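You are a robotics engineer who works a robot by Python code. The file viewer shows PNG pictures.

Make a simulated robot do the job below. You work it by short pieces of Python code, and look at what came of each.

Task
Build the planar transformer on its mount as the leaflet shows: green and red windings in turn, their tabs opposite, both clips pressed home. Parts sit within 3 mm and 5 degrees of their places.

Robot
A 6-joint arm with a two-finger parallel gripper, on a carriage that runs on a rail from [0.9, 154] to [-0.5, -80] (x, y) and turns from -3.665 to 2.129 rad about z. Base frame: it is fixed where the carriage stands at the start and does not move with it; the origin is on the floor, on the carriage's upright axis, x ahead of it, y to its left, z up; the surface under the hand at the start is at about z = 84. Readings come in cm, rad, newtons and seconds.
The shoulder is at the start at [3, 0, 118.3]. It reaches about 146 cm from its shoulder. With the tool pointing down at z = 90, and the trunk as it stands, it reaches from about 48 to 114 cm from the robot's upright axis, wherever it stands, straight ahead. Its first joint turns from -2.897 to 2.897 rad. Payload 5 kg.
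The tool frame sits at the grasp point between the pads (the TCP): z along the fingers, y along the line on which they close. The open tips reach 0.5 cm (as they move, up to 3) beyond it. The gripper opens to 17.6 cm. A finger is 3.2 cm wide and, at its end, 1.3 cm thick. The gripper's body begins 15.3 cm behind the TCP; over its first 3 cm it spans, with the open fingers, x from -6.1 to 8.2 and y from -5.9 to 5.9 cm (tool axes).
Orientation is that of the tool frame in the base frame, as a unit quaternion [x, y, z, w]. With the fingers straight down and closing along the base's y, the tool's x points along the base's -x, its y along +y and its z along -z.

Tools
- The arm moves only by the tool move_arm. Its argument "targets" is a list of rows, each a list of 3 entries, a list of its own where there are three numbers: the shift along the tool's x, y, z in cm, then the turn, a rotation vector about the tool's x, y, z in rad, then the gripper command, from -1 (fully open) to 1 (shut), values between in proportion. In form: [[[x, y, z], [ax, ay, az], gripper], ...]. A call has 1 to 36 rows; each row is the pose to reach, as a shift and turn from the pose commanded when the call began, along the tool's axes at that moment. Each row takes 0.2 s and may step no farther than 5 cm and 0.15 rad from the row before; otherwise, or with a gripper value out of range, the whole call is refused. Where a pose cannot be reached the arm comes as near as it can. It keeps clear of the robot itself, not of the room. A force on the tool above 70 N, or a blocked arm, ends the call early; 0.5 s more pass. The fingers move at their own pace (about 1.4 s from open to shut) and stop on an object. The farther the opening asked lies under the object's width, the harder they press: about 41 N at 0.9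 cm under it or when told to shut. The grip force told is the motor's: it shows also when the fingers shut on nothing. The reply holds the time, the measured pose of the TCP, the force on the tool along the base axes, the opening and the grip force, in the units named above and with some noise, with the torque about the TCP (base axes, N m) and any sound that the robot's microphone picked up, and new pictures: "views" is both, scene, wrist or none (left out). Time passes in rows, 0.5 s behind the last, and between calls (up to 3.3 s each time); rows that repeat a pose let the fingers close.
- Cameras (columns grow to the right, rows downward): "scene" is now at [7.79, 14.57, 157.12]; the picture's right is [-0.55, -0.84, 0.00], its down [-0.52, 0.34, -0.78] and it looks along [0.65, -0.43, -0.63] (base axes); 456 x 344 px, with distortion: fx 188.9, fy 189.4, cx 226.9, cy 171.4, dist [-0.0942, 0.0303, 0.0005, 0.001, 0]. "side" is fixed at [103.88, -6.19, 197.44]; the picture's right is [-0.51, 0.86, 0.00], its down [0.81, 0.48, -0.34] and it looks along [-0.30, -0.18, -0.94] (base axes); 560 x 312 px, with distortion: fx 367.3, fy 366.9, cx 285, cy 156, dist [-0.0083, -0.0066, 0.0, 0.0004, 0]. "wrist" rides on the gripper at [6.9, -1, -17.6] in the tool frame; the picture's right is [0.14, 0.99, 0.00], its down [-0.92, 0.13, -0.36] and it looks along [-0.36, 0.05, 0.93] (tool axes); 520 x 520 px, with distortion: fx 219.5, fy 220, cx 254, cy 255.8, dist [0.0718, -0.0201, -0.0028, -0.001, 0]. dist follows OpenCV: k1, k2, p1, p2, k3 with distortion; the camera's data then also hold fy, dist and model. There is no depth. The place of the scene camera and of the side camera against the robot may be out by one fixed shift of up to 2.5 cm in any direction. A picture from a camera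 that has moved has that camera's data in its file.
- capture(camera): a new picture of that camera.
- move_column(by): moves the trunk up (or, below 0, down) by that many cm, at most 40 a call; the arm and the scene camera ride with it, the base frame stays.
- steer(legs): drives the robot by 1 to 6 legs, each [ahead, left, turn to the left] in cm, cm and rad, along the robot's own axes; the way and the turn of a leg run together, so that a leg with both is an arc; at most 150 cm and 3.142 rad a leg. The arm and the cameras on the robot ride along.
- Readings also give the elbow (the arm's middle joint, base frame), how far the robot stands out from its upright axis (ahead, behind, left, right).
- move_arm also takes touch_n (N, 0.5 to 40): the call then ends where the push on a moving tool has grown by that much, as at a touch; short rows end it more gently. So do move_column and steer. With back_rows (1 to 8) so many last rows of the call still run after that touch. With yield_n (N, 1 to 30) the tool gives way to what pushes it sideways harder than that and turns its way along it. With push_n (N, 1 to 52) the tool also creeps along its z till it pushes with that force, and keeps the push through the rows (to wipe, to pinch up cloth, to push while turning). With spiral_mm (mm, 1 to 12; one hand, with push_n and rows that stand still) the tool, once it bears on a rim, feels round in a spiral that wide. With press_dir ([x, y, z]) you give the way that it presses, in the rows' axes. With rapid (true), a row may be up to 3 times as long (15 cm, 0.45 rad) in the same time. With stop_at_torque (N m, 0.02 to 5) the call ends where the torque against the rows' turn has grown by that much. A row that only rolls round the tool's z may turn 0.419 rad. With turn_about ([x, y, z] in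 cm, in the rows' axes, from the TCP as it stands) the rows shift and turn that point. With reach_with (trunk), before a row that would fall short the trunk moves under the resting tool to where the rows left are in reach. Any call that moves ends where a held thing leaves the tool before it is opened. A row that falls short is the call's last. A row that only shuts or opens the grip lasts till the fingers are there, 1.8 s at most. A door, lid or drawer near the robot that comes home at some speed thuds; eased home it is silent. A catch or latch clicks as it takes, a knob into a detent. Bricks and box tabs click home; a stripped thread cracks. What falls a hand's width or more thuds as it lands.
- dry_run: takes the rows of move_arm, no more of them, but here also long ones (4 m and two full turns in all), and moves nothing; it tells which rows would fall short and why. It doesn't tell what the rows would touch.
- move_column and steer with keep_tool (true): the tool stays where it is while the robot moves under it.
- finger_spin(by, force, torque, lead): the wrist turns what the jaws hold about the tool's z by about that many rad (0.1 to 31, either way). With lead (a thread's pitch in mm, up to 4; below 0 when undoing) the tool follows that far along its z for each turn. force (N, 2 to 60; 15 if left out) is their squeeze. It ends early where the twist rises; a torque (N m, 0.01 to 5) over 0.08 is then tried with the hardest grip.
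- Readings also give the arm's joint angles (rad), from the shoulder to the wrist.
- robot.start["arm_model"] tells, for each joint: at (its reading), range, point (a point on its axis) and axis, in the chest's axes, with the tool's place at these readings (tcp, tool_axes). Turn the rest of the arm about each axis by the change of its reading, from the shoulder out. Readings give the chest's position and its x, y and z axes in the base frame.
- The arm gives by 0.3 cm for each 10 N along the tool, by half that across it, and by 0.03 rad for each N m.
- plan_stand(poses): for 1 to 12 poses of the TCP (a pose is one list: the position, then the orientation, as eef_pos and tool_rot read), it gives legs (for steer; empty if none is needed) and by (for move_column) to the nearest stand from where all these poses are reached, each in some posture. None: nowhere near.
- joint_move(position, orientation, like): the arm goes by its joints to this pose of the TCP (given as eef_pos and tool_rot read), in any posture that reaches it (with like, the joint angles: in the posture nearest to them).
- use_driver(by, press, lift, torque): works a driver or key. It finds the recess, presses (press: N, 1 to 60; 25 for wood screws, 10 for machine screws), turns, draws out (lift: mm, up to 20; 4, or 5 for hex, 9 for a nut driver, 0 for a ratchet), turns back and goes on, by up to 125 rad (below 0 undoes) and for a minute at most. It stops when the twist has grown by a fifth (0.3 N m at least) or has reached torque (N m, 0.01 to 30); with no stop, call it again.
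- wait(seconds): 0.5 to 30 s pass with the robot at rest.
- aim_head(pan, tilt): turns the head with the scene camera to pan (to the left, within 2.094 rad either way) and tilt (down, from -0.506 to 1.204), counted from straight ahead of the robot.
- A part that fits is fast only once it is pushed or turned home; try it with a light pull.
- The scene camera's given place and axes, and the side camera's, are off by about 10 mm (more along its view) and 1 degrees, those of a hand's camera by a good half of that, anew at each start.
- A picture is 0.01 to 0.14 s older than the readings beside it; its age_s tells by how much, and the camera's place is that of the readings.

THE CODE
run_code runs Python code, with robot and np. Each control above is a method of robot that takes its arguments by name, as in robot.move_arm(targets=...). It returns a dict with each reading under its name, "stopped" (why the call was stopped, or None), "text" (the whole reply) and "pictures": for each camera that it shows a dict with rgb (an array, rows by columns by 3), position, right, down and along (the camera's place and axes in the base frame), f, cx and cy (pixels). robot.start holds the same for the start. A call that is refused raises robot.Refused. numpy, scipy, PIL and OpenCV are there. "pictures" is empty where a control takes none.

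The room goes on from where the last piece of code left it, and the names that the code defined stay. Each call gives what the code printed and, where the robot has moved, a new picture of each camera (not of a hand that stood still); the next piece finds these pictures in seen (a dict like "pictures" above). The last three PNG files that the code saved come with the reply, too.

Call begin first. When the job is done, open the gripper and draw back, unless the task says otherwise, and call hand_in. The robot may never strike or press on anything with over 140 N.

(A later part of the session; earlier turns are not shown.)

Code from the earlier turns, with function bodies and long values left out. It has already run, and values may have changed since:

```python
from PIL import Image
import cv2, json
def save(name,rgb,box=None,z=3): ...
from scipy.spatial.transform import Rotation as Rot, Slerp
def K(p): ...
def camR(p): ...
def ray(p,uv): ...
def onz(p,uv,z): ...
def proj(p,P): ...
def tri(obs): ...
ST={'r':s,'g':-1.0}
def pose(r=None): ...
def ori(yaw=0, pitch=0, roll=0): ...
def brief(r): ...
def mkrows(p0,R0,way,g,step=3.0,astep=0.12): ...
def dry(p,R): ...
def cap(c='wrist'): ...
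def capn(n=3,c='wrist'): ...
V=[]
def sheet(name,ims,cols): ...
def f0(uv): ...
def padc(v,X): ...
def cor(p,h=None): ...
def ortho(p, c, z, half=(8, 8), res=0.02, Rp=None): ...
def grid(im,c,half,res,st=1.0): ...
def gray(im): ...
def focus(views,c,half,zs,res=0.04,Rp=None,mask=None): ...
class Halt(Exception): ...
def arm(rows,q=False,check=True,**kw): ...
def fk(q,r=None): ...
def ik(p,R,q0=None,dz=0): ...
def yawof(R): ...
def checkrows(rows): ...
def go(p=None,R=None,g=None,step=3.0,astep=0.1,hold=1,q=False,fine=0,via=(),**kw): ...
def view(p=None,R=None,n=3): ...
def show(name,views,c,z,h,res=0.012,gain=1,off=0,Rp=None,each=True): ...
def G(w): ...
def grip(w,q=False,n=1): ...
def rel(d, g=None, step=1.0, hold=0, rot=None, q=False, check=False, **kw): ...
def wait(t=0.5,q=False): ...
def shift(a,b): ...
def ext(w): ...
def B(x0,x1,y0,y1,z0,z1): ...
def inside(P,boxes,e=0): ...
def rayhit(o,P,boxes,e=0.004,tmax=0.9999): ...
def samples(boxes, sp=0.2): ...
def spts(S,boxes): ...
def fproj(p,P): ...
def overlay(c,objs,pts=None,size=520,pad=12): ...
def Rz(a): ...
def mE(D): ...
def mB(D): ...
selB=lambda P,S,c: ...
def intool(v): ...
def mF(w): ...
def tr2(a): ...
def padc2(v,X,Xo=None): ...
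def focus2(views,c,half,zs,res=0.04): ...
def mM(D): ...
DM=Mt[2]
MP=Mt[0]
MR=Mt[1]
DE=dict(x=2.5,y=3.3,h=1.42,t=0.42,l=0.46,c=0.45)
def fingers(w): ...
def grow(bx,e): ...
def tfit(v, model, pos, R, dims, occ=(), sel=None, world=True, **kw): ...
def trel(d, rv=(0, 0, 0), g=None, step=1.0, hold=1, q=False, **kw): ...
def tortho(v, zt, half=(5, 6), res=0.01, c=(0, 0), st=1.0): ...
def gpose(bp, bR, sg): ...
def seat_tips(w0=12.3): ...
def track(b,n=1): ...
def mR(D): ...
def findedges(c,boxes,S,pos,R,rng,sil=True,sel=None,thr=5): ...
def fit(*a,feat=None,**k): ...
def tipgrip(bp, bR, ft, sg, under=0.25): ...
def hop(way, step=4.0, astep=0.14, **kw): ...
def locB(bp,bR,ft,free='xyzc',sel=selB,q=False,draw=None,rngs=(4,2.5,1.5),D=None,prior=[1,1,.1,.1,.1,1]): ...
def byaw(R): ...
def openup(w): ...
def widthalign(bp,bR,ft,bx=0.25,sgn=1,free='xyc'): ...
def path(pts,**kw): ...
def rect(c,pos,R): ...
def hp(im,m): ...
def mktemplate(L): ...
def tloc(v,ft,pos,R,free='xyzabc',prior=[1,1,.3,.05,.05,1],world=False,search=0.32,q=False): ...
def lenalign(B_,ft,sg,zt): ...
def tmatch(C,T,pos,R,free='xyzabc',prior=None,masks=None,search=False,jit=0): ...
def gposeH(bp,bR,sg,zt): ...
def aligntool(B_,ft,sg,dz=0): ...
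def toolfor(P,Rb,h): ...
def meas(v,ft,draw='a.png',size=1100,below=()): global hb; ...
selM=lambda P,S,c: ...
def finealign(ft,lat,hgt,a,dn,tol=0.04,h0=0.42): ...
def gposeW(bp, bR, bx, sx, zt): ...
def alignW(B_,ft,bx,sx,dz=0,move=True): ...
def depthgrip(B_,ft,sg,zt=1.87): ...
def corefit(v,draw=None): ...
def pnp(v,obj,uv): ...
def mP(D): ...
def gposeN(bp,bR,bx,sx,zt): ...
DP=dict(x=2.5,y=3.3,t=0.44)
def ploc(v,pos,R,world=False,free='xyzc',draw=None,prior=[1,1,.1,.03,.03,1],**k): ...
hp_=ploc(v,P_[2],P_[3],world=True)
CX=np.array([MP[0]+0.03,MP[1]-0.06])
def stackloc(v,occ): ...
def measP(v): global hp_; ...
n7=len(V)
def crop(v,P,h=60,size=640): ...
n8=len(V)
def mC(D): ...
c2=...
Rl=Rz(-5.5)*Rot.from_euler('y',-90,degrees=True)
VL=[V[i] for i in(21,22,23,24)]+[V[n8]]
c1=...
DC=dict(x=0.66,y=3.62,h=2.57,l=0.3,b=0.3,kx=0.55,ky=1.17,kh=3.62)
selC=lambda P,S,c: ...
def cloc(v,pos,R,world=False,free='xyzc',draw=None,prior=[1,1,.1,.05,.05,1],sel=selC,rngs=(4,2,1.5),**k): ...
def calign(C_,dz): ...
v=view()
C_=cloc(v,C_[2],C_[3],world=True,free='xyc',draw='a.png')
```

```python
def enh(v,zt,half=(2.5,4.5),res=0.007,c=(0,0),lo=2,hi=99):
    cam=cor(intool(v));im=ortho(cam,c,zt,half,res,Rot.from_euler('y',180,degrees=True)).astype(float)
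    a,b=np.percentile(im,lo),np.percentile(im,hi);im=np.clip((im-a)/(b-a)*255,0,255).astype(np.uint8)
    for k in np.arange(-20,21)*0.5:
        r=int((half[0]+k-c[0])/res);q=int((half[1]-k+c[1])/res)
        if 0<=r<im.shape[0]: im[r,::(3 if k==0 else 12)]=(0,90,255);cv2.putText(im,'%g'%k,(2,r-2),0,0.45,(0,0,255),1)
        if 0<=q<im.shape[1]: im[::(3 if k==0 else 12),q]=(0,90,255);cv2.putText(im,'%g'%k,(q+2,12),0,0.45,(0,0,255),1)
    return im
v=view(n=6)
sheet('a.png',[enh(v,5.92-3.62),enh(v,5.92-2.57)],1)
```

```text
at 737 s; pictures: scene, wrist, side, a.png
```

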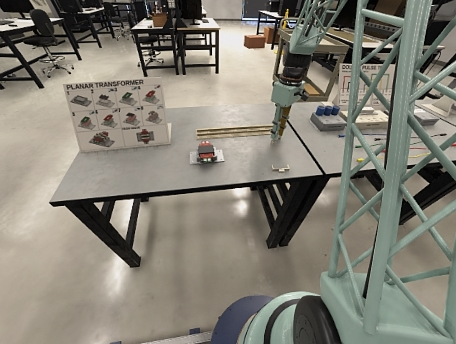

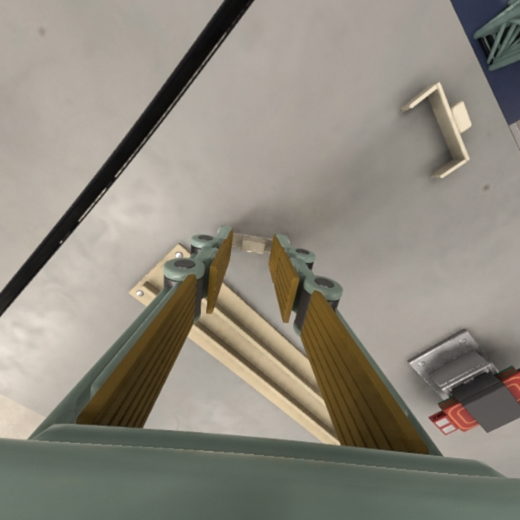

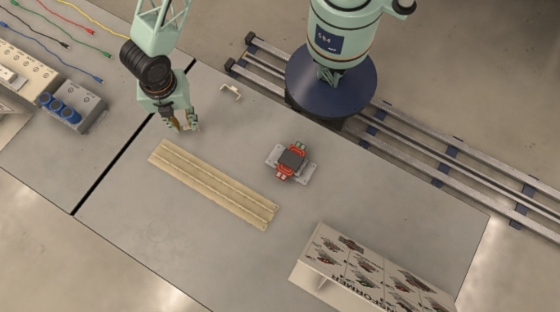

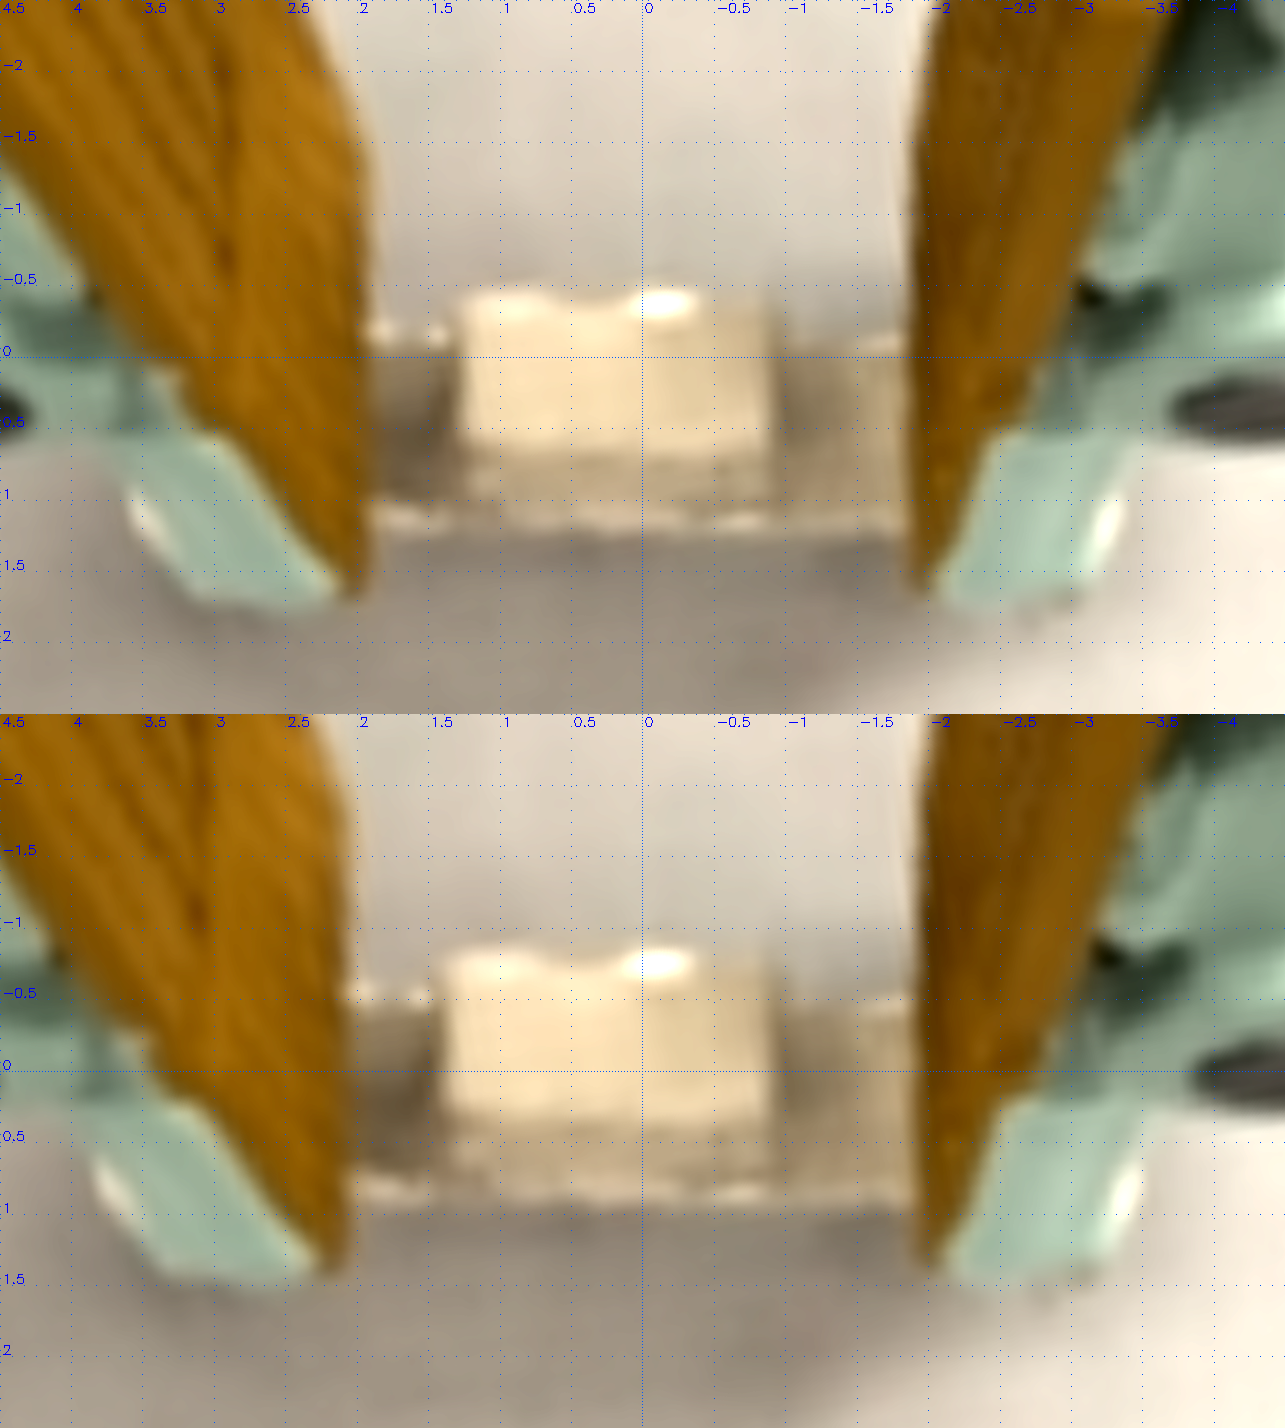

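```python
trel([0.11,0.12,0],q=True)
r=trel([0,0,0.8],step=0.07,touch_n=2,hold=0)
trel([0,0,-0.04],q=True)
grip(2.7,n=2);grip(1.65,n=3)
v1=view(n=4)
trel([0,0,-3],step=0.4)
v2=view(n=4)
sheet('a.png',[enh(v1,3.0),enh(v2,3.0)],1)
```

```text
t 740.4 pos [77.83, -59.36, 89.57] z [ 0.  0. -1.] yaw 37.7 F [-0.3, -0.4, 0.2] T [-0.01, 0.02, -0.03] open 3.85 ff 0.1 stop stopped in row 12: the force on the tool changed by as much as was asked; the commanded pose now lies on the row's line, as far along as the tool got {}
  ! ["stopped in row 12: the force on the tool changed by as much as was asked; the commanded pose now lies on the row's line, as far along as the tool got"]
t 741.6 pos [77.83, -59.36, 89.57] z [-0.001 -0.003 -1.   ] yaw 37.8 F [-0.2, 0.3, -0.3] T [0.01, 0.0, -0.05] open 2.65 ff 0.0 stop None {'mean force': [0.03, -0.12, 0.35]}
  ! ['mean force: [0.03, -0.12, 0.35]']
t 742.8 pos [77.83, -59.36, 89.57] z [-0.001 -0.003 -1.   ] yaw 37.8 F [0.5, -0.9, -0.4] T [0.02, -0.02, -0.03] open 2.36 ff 24.3 stop None {'mean force': [-0.21, 0.05, 0.21]}
  ! ['mean force: [-0.21, 0.05, 0.21]']
t 745.3 pos [77.6, -59.47, 92.54] z [-0.001 -0.004 -1.   ] yaw 37.8 F [-0.4, 0.2, 0.7] T [0.04, -0.01, -0.02] open 2.36 ff 25.0 stop None {}
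at 746 s; pictures: scene, wrist, side, a.png
```

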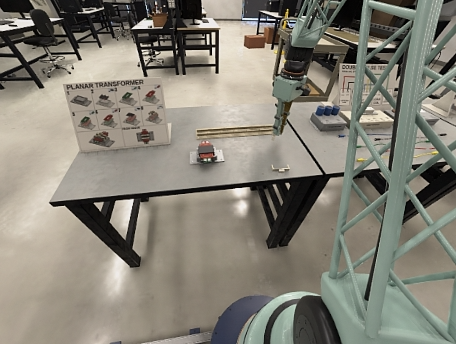

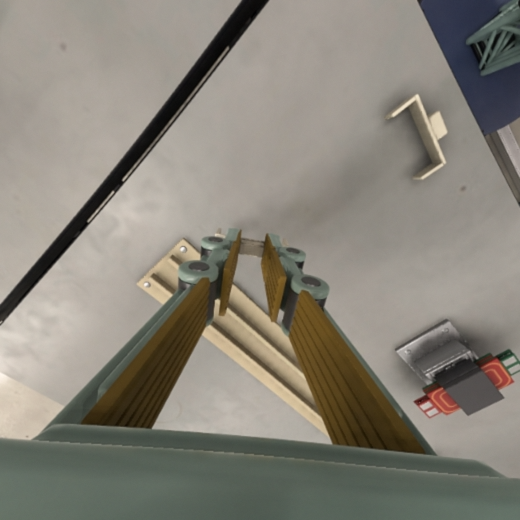

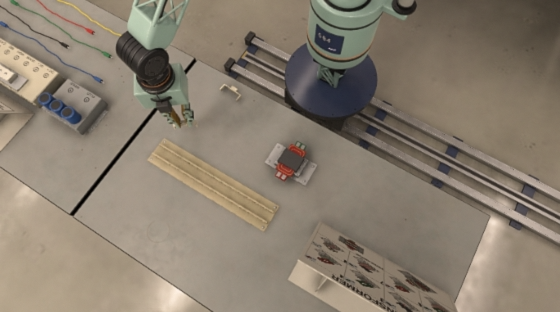

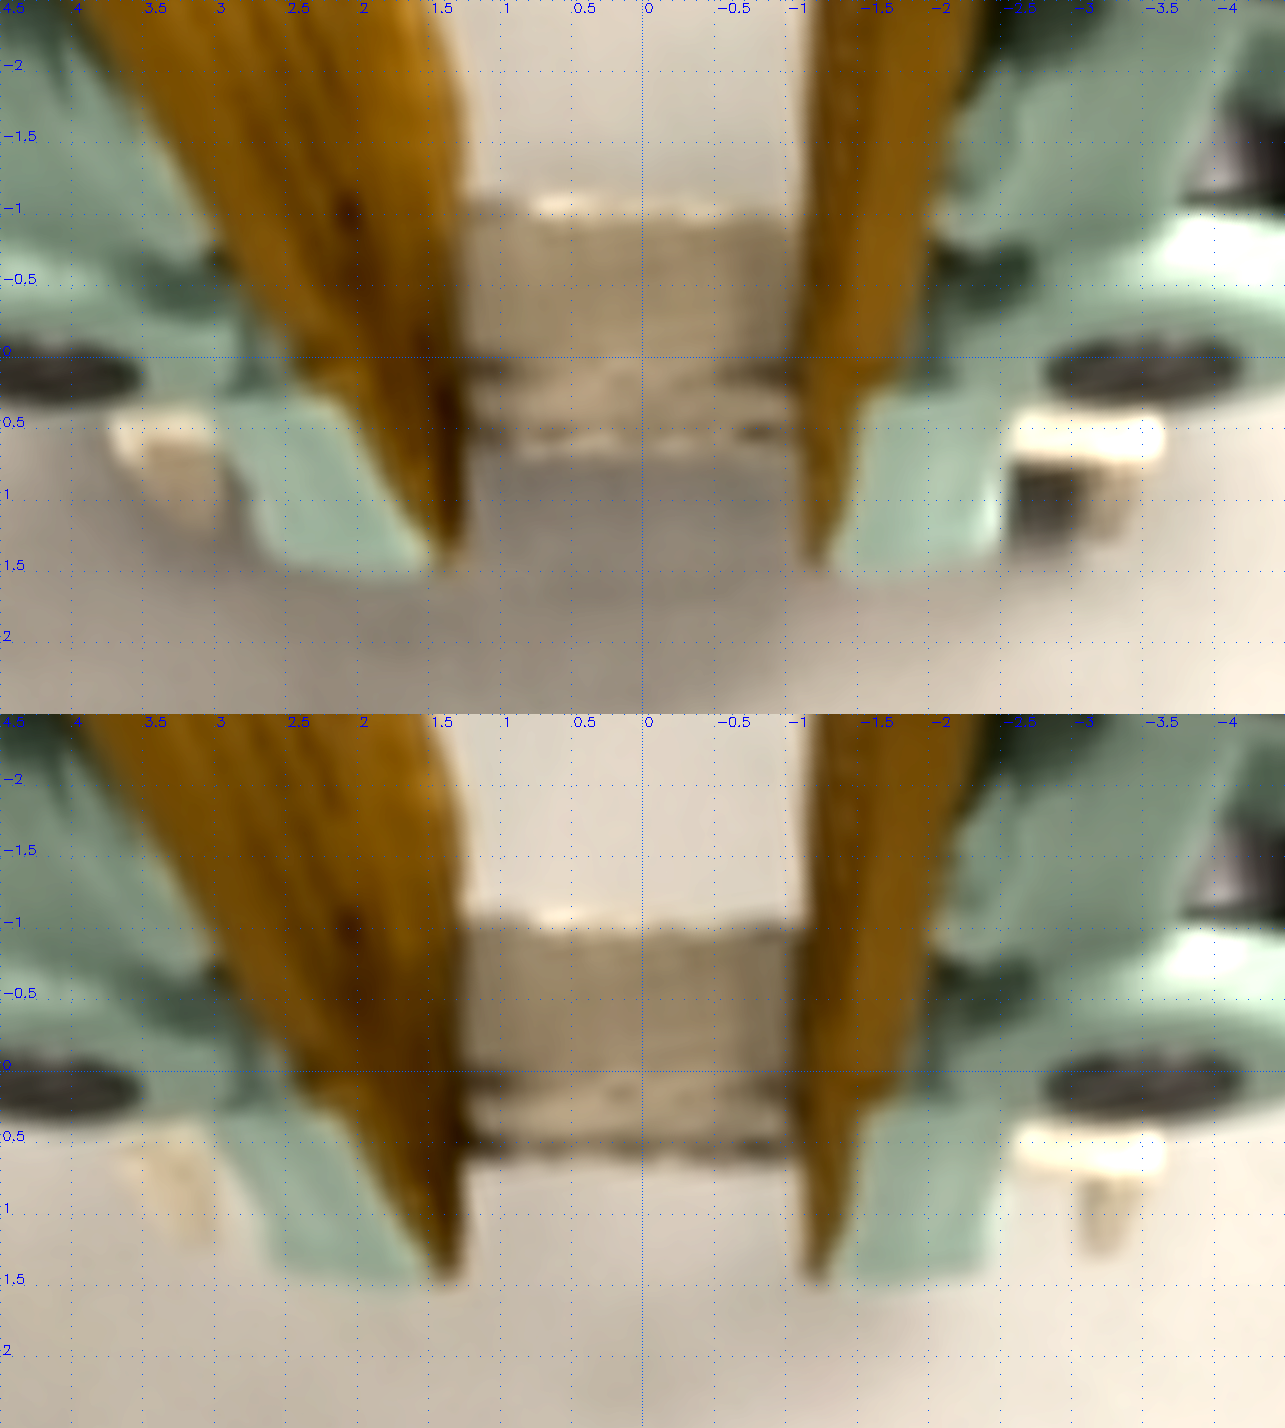

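```python
print(pose()); print(DC, DM, DE, DP)
print(ST['r']['text'])
```

```text
(array([ 77.61, -59.47,  92.53]), Rotation.from_matrix(array([[-0.79 , -0.613, -0.001],
                            [-0.613,  0.79 , -0.003],
                            [ 0.003, -0.001, -1.   ]])))
{'x': 0.66, 'y': 3.62, 'h': 2.57, 'l': 0.3, 'b': 0.3, 'kx': 0.55, 'ky': 1.17, 'kh': 3.62} {'bx': np.float64(3.8922610747270747), 'by': np.float64(7.3906519291782065), 'bt': np.float64(0.6972685297687955), 'px': np.float64(3.0653485822397184), 'py': np.float64(4.32497392432925), 'h': np.float64(2.975681180965926), 'f': 2.7, 'ix': np.float64(2.633714121368935), 'iy': np.float64(3.7814941225035867), 'jy': np.float64(3.4398102906772206)} {'x': 2.5, 'y': 3.3, 'h': 1.42, 't': 0.42, 'l': 0.46, 'c': 0.45} {'x': 2.5, 'y': 3.3, 't': 0.44}
time: 745.8
eef_pos: [77.61, -59.47, 92.53]
tool_rot: [-0.324, 0.946, -0.001, -0.001]
wrist_force: [0.5, 0.1, 0.1]
mean force: [0.04, -0.14, -0.29]
torque: [-0.03, 0.02, 0.03]
opening: 2.36
finger_force: 23.8
joint angles: [0.25, 0.614, 0.0, 1.749, -0.003, 0.78, -0.908]
elbow: [42.77, -50.57, 156.04]
trunk travel left (down, up): [-2.2, 32.8]
robot x, y, heading: [-0.04, -40.34, 0.003]
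stands out: [84.7, 24.7, 217.4, 62.8]
chest position: [-0.2, -40.26, 105.52]
chest axes: [[1.0, 0.0016, 0.0], [-0.0016, 1.0, 0.0], [0.0, 0.0, 1.0]]
head pan, tilt: [-0.152, 0.798]
at 746 s; pictures: none, as the robot has not moved
```

```python
go((77.6,-59.5,98),ori(37.8),q=True)
go((72.26,-24.45,98),ori(-0.4),q=True)
v=view((72.26,-24.45,95.5),ori(-0.4))
brief(ST['r'])
save('a.png',v['rgb'][::-1,::-1],z=2)
Image.fromarray(enh(v,2.97)).save('b.png')
```

```text
t 751.0 pos [71.94, -24.3, 95.26] z [ 0.     0.002 -1.   ] yaw -0.3 F [-0.3, 0.3, -0.3] T [0.02, 0.0, -0.04] open 2.36 ff 24.7 stop None {'mean force': [0.01, 0.15, -0.12]}
at 751 s; pictures: scene, wrist, side, a.png, b.png
```

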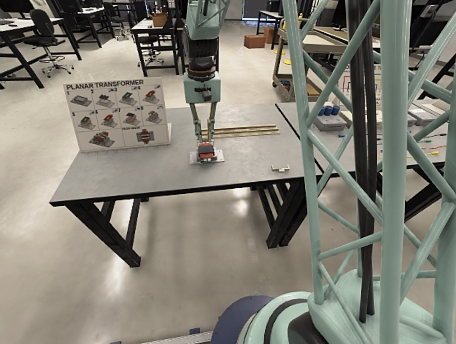

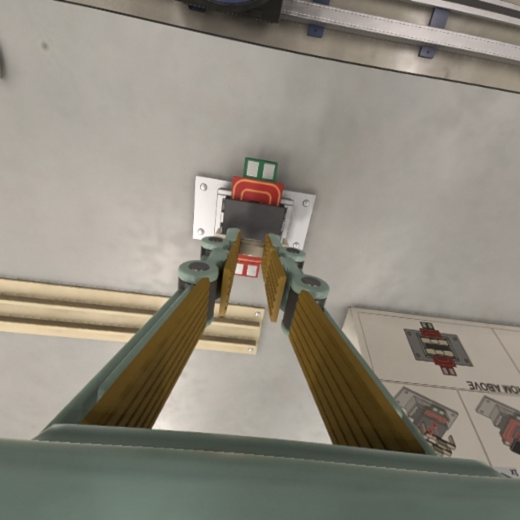

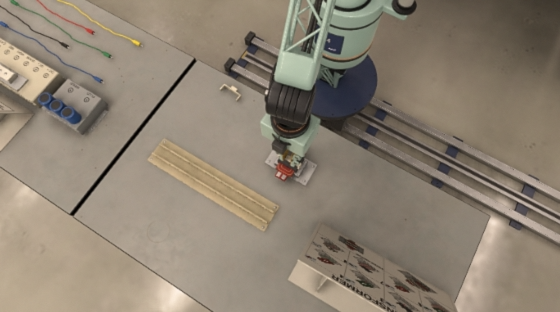

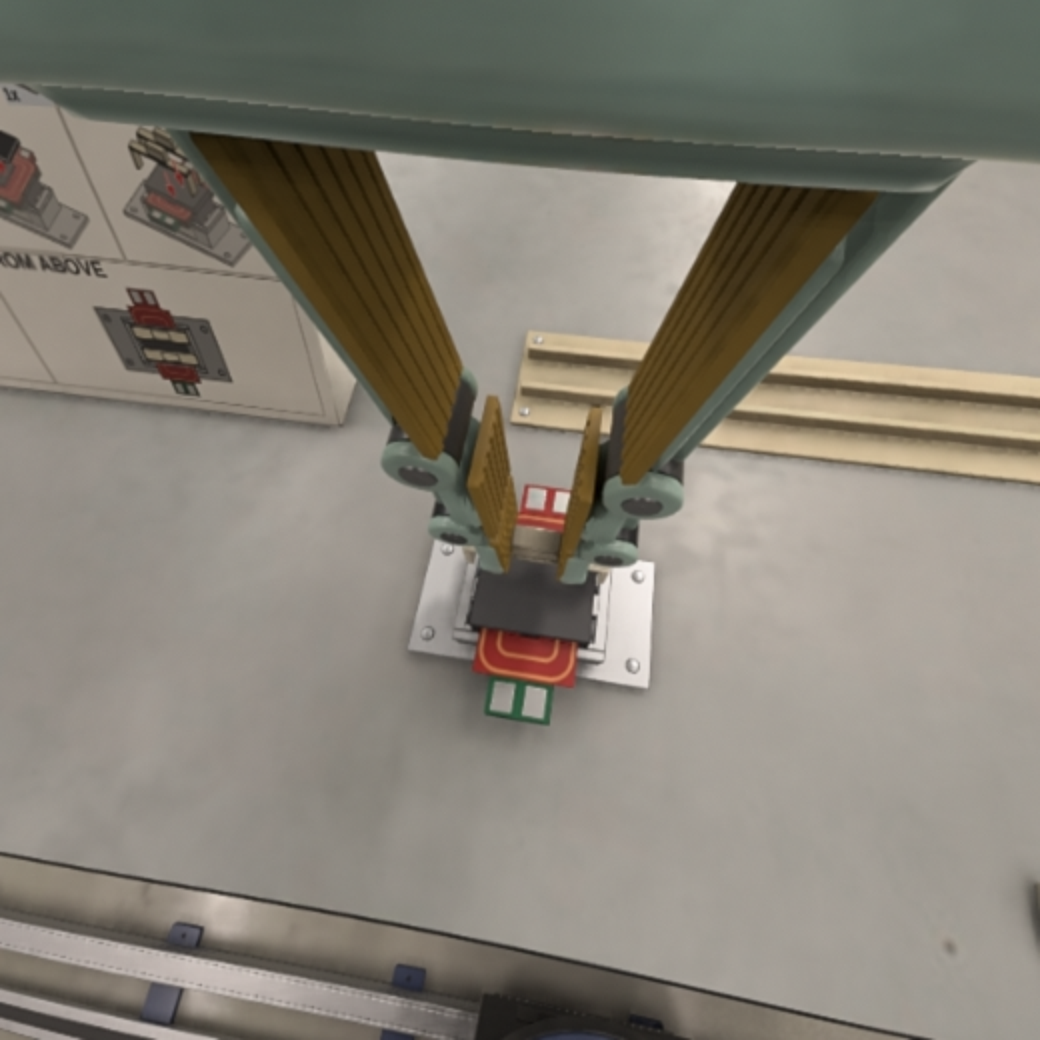

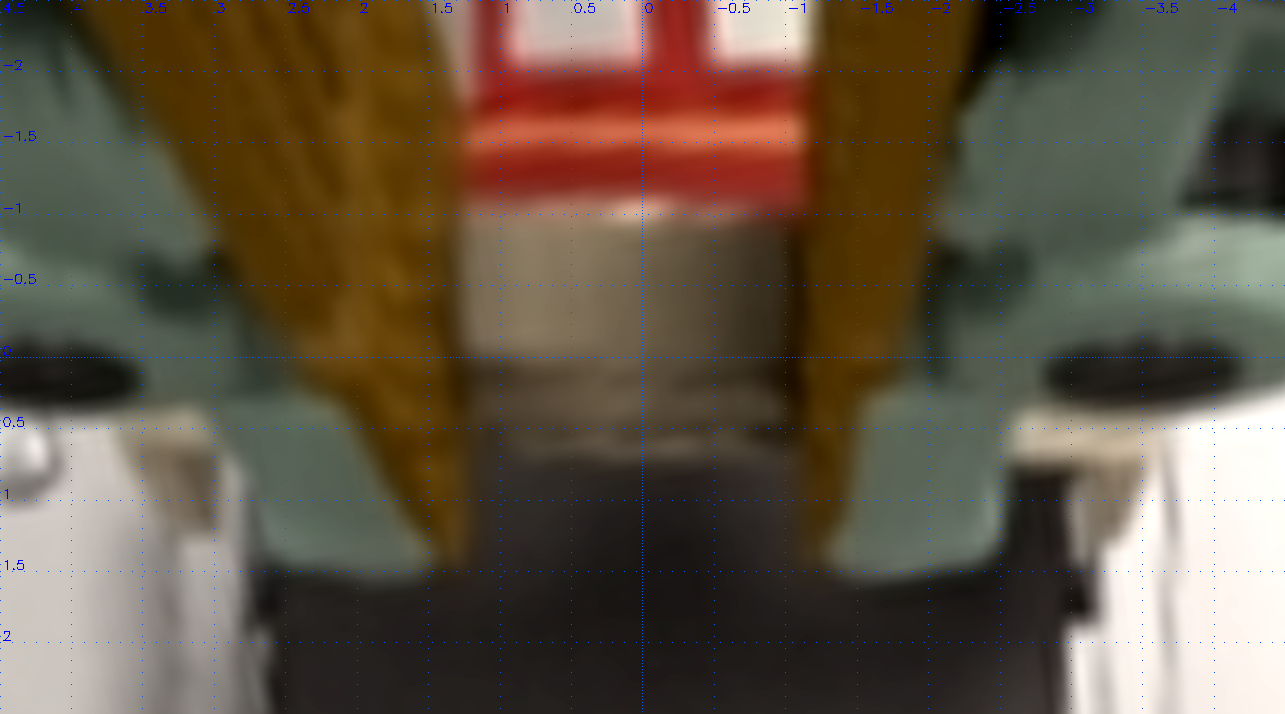

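```python
HC=(np.array([0.0,0.05,5.54]),Rot.from_euler('y',180,degrees=True))
def occs(v,hc=None,extra=()):
    p0,R0=v['tool'];L=[(grow(mP(DP),.15),R0.inv().apply(MP+MR.apply([0,0,4.3])-p0),R0.inv()*MR)]
    if hc is not None: L.append((grow(mC(DC),.15),hc[0],hc[1]))
    for P in extra: L.append((grow(mC(DC),.15),R0.inv().apply(np.array(P)-p0),R0.inv()*MR))
    return L
m,a=stackloc(v,occs(v,HC))
print(m[0],(m[1]*Rot.from_euler('y',180,degrees=True)).as_rotvec(degrees=True))
print('clip in mount',m[1].inv().apply(HC[0]-m[0]))
c=cor(intool(v))
Image.fromarray(overlay(c,[(mP(DP),m[0]+m[1].apply([0,0,4.31]),m[1]),(mC(DC),HC[0],HC[1])],size=1000)).save('a.png')
Image.fromarray(enh(v,5.5,half=(3.5,5.5),res=0.009)).save('b.png')
```

```text
  mount [ 1.233 -0.055 11.272] board in mount [-0.009 -0.044  4.191] -0.26 ncc [0.97]
[ 1.233 -0.055 11.272] [ 0.115 -0.001 -0.082]
clip in mount [1.233 0.091 5.732]
at 751 s; pictures: a.png, b.png
```

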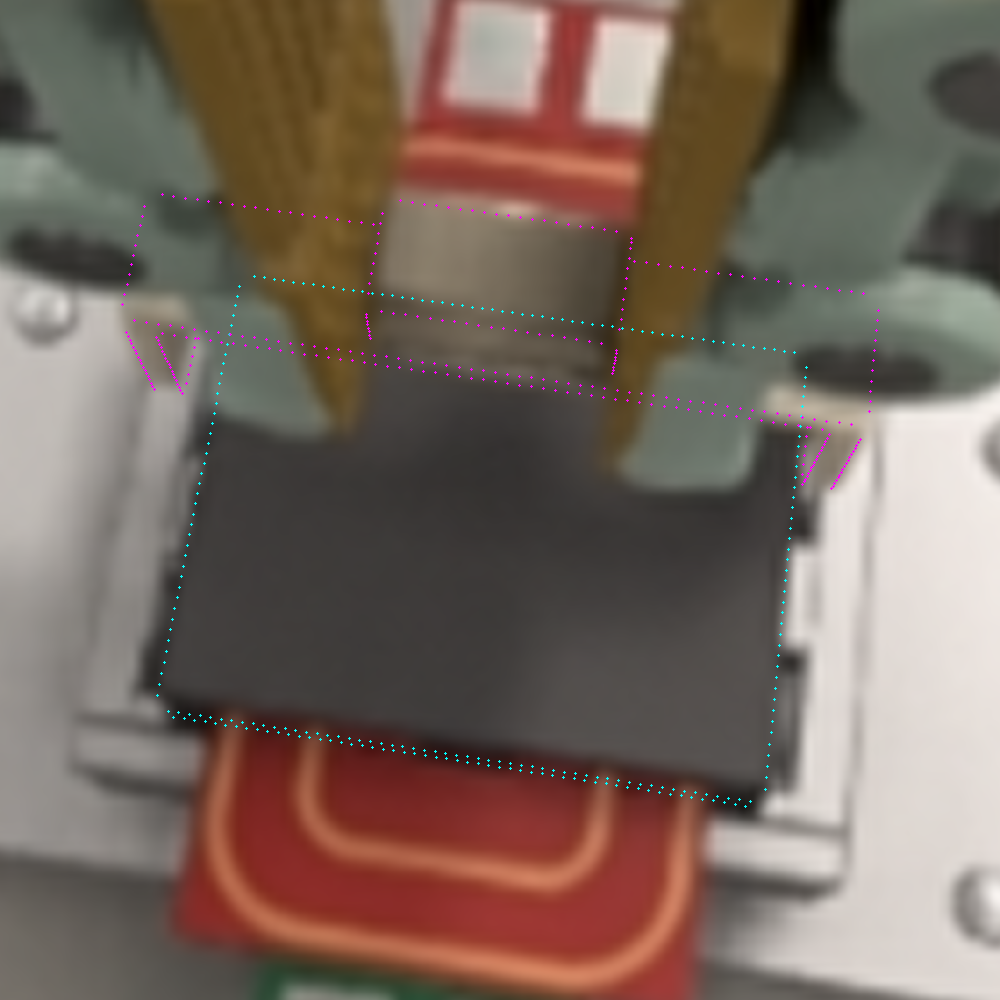

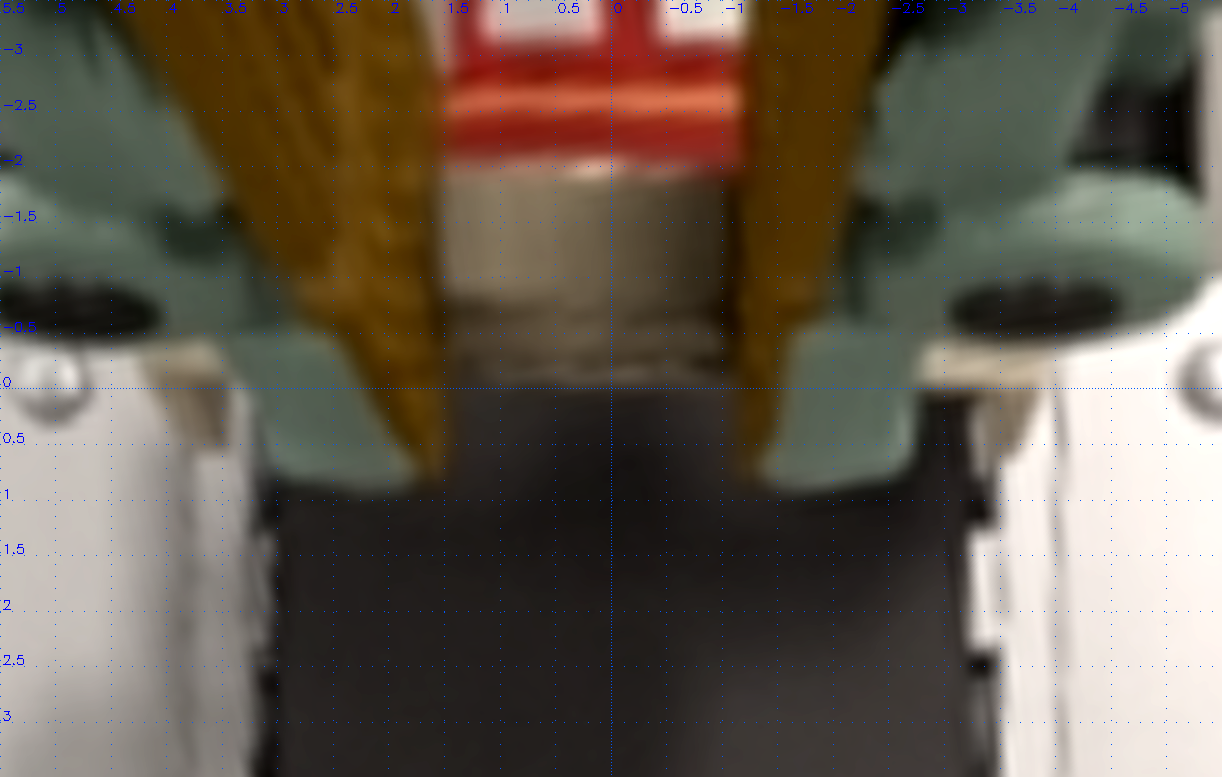

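```python
HC=(np.array([-0.04,0.06,5.54]),Rot.from_euler('y',180,degrees=True))
def cmeas(hc,extra=(),pic=True):
    v=view();m,a=stackloc(v,occs(v,hc,extra))
    cm=m[1].inv().apply(hc[0]-m[0]);print('clip in mount',cm,(m[1].inv()*hc[1]).as_rotvec(degrees=True))
    if pic: Image.fromarray(enh(v,5.5,half=(3.5,5.5),res=0.009)).save('b.png')
    return v,m,cm
trel([-0.12,-0.12,0.65],step=0.3,q=True)
v,m,cm=cmeas(HC);brief(ST['r'])
```

```text
mount [ 1.415  0.082 10.518] board in mount [-0.007 -0.047  4.192] -0.32 ncc [0.97]
clip in mount [ 1.455 -0.034  4.978] [ 0.115  0.001 -0.09 ]
t 752.5 pos [72.38, -24.49, 94.53] z [ 0.     0.002 -1.   ] yaw -0.3 F [0.5, 0.2, -0.1] T [0.0, 0.02, 0.01] open 2.36 ff 24.4 stop None {'mean force': [0.19, 0.06, 0.05]}
at 752 s; pictures: scene, wrist, side, b.png
```

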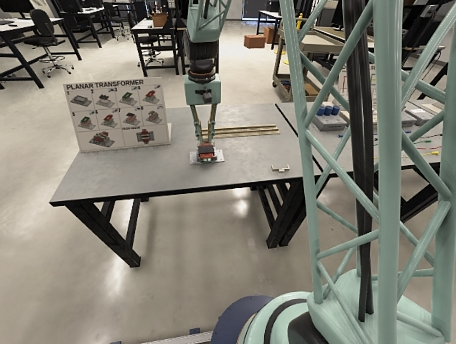

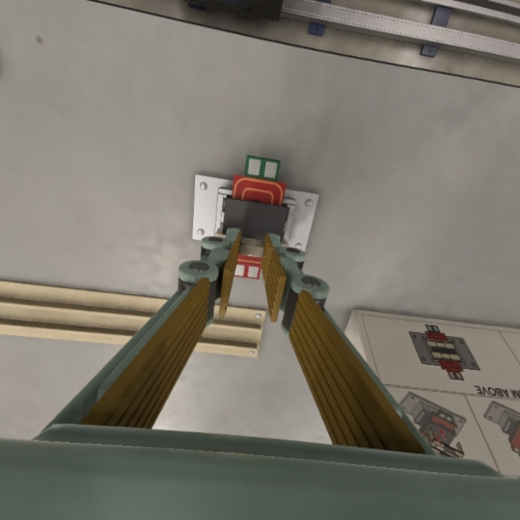

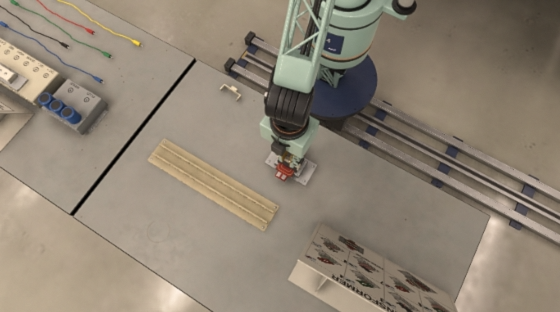

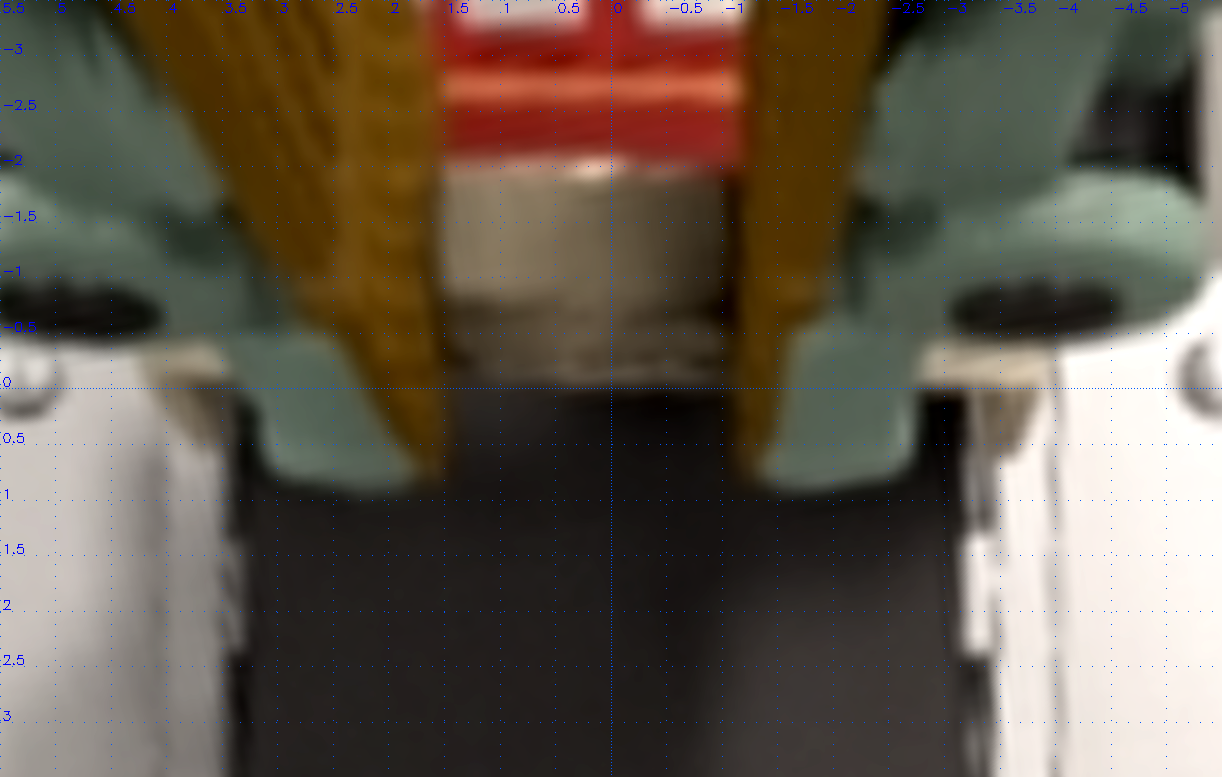

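```python
r=trel([0.03,0,1.5],step=0.15,touch_n=2.5)
v,m,cm=cmeas(HC);brief(ST['r'])
```

```text
t 755.1 pos [72.37, -24.33, 92.96] z [ 0.     0.002 -1.   ] yaw -0.3 F [0.4, -0.1, -1.2] T [-0.04, 0.03, -0.01] open 2.36 ff 24.6 stop None {}
  mount [ 1.507 -0.036  8.927] board in mount [-0.001  0.043  4.2  ] -0.05 ncc [0.97]
clip in mount [1.554 0.094 3.384] [-0.001  0.115 -0.075]
t 755.6 pos [72.37, -24.33, 92.97] z [-0.002  0.    -1.   ] yaw -0.3 F [-0.6, -0.6, -0.1] T [-0.01, 0.02, -0.04] open 2.36 ff 24.0 stop None {'mean force': [0.35, -0.63, 0.39]}
at 756 s; pictures: scene, wrist, side, b.png
```

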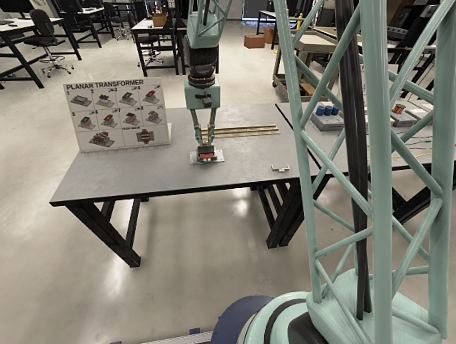

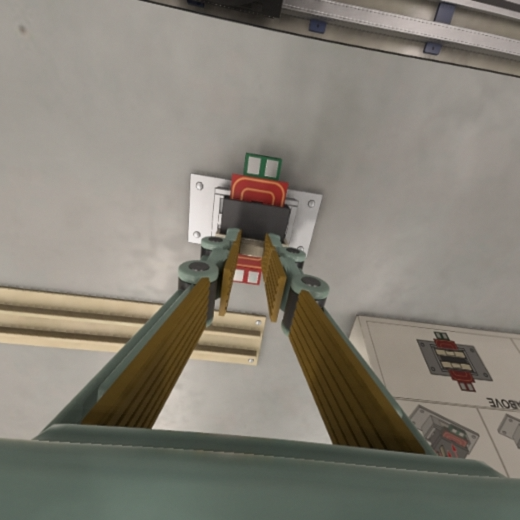

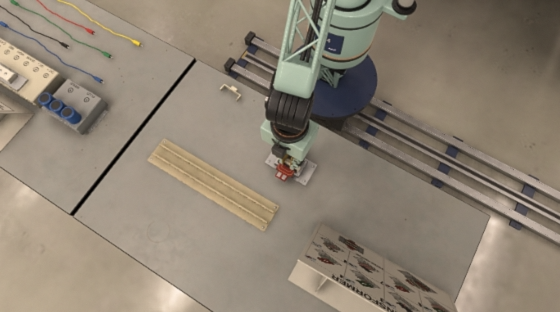

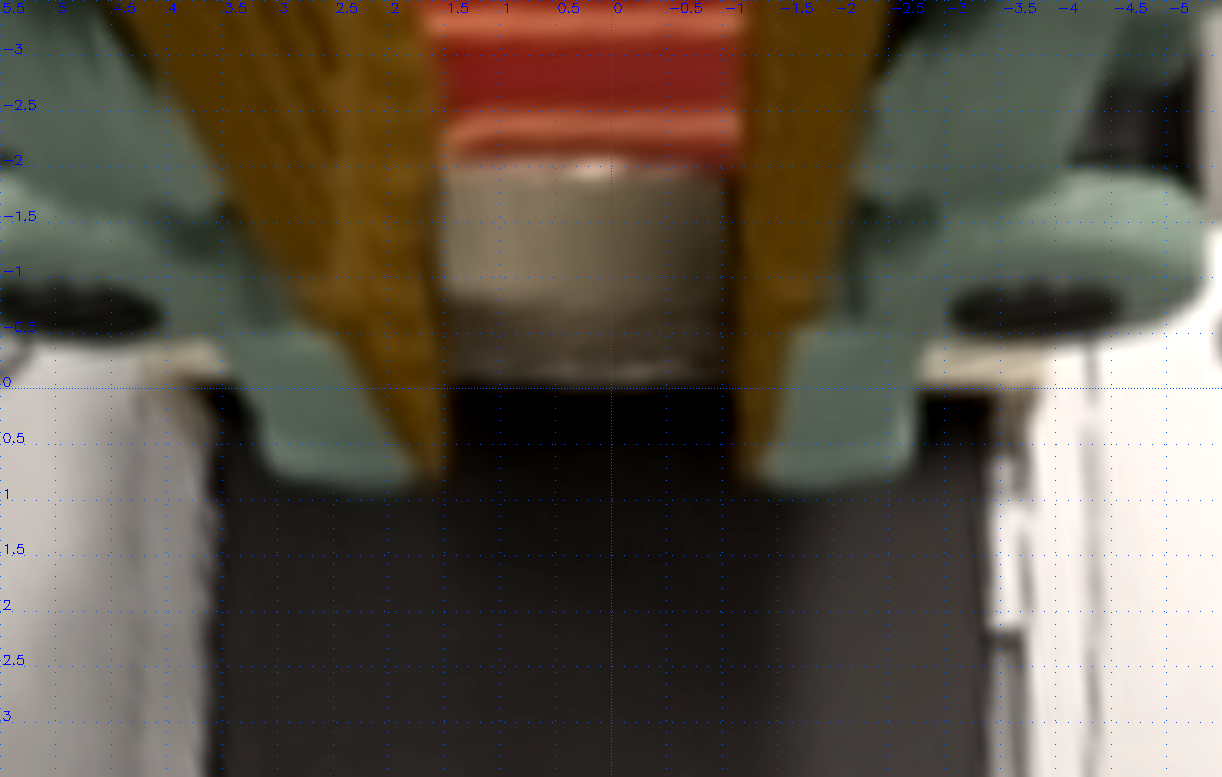

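```python
r=trel([0.13,-0.08,0.1],step=0.1,hold=2)
v,m,cm=cmeas(HC);brief(ST['r'])
```

```text
t 756.4 pos [72.37, -24.52, 92.76] z [-0.002  0.004 -1.   ] yaw -0.3 F [-0.1, 1.6, 0.1] T [0.07, 0.0, 0.0] open 2.36 ff 24.1 stop None {'mean force': [0.04, 0.98, 0.01]}
  ! ['mean force: [0.04, 0.98, 0.01]']
  mount [1.45  0.056 8.793] board in mount [-0.001 -0.007  4.185] -0.38 ncc [0.97]
clip in mount [ 1.497 -0.017  3.25 ] [ 0.343  0.116 -0.072]
t 756.9 pos [72.36, -24.52, 92.77] z [-0.002  0.006 -1.   ] yaw -0.3 F [0.4, 0.8, 0.2] T [0.0, 0.0, 0.02] open 2.36 ff 24.2 stop None {'mean force': [-0.1, 0.98, -0.11]}
at 757 s; pictures: scene, wrist, side, b.png
```

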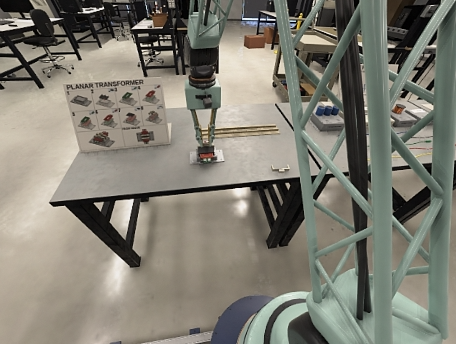

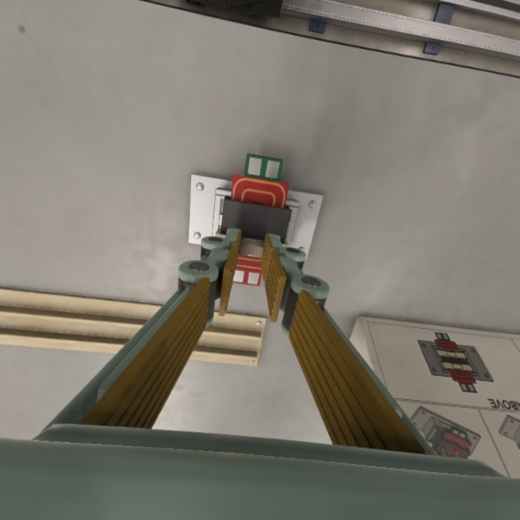

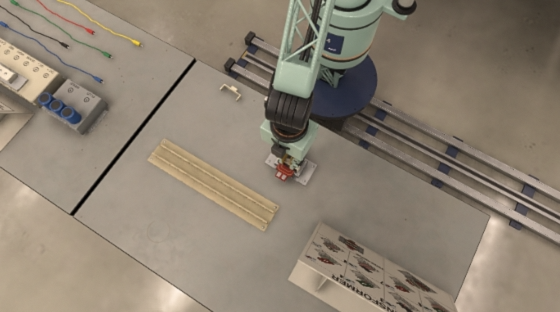

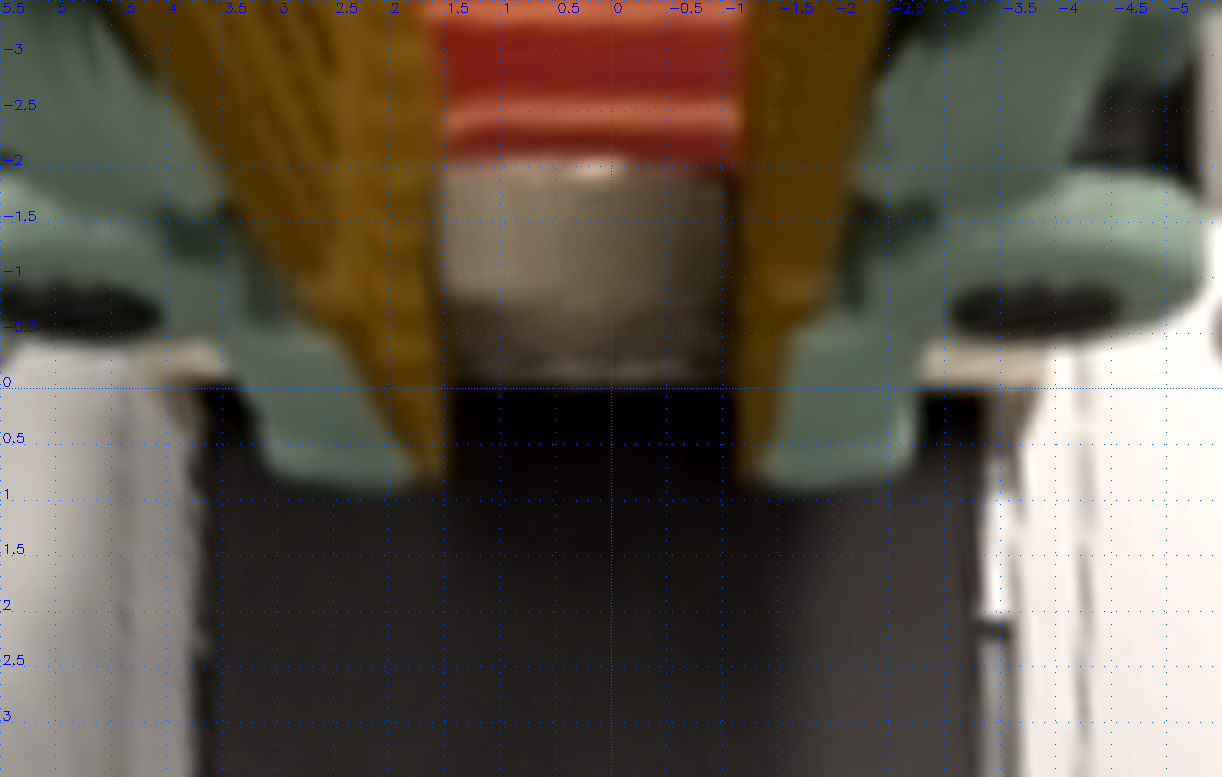

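```python
r=trel([0.08,0.01,0.05],step=0.1,hold=2,q=True)
r=trel([0.0,0,1.1],step=0.06,touch_n=4)
print(r['text'])
v,m,cm=cmeas(HC);brief(ST['r'])
```

```text
t 760.1 pos [72.27, -24.54, 92.44] z [ 0.     0.002 -1.   ] yaw -0.3 F [0.5, 1.4, -0.4] T [0.04, 0.03, 0.0] open 2.36 ff 24.1 stop stopped in row 10: the force on the tool changed by as much as was asked; the commanded pose now lies on the row's line, as far along as the tool got {}
  ! ["stopped in row 10: the force on the tool changed by as much as was asked; the commanded pose now lies on the row's line, as far along as the tool got"]
time: 760.1
eef_pos: [72.27, -24.54, 92.44]
tool_rot: [0.003, 1.0, 0.001, 0.0]
wrist_force: [0.5, 1.4, -0.4]
torque: [0.04, 0.03, 0.0]
opening: 2.36
finger_force: 24.1
joint angles: [-0.218, 0.543, 0.0, 1.899, 0.007, 0.7, 0.22]
elbow: [39.5, -32.15, 158.79]
joints allow a turn about the tool's z of: [2.793, -3.142]
trunk travel left (down, up): [-2.2, 32.8]
robot x, y, heading: [-0.04, -40.35, 0.003]
stands out: [79.0, 24.7, 217.4, 62.8]
chest position: [-0.2, -40.26, 105.52]
chest axes: [[1.0, 0.0015, 0.0], [-0.0015, 1.0, -0.0001], [0.0, 0.0001, 1.0]]
head pan, tilt: [-0.152, 0.798]
stopped in row 10: the force on the tool changed by as much as was asked; the commanded pose now lies on the row's line, as far along as the tool got
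  mount [1.324 0.126 8.477] board in mount [-0.015 -0.026  4.185] -0.4 ncc [0.98]
clip in mount [ 1.37  -0.065  2.934] [-0.001  0.115  0.044]
t 760.6 pos [72.28, -24.52, 92.46] z [-0.002  0.    -1.   ] yaw -0.1 F [0.7, 3.0, -0.4] T [0.16, -0.08, -0.01] open 2.36 ff 24.3 stop None {'mean force': [0.07, 2.57, -0.35]}
at 761 s; pictures: scene, wrist, side, b.png
```

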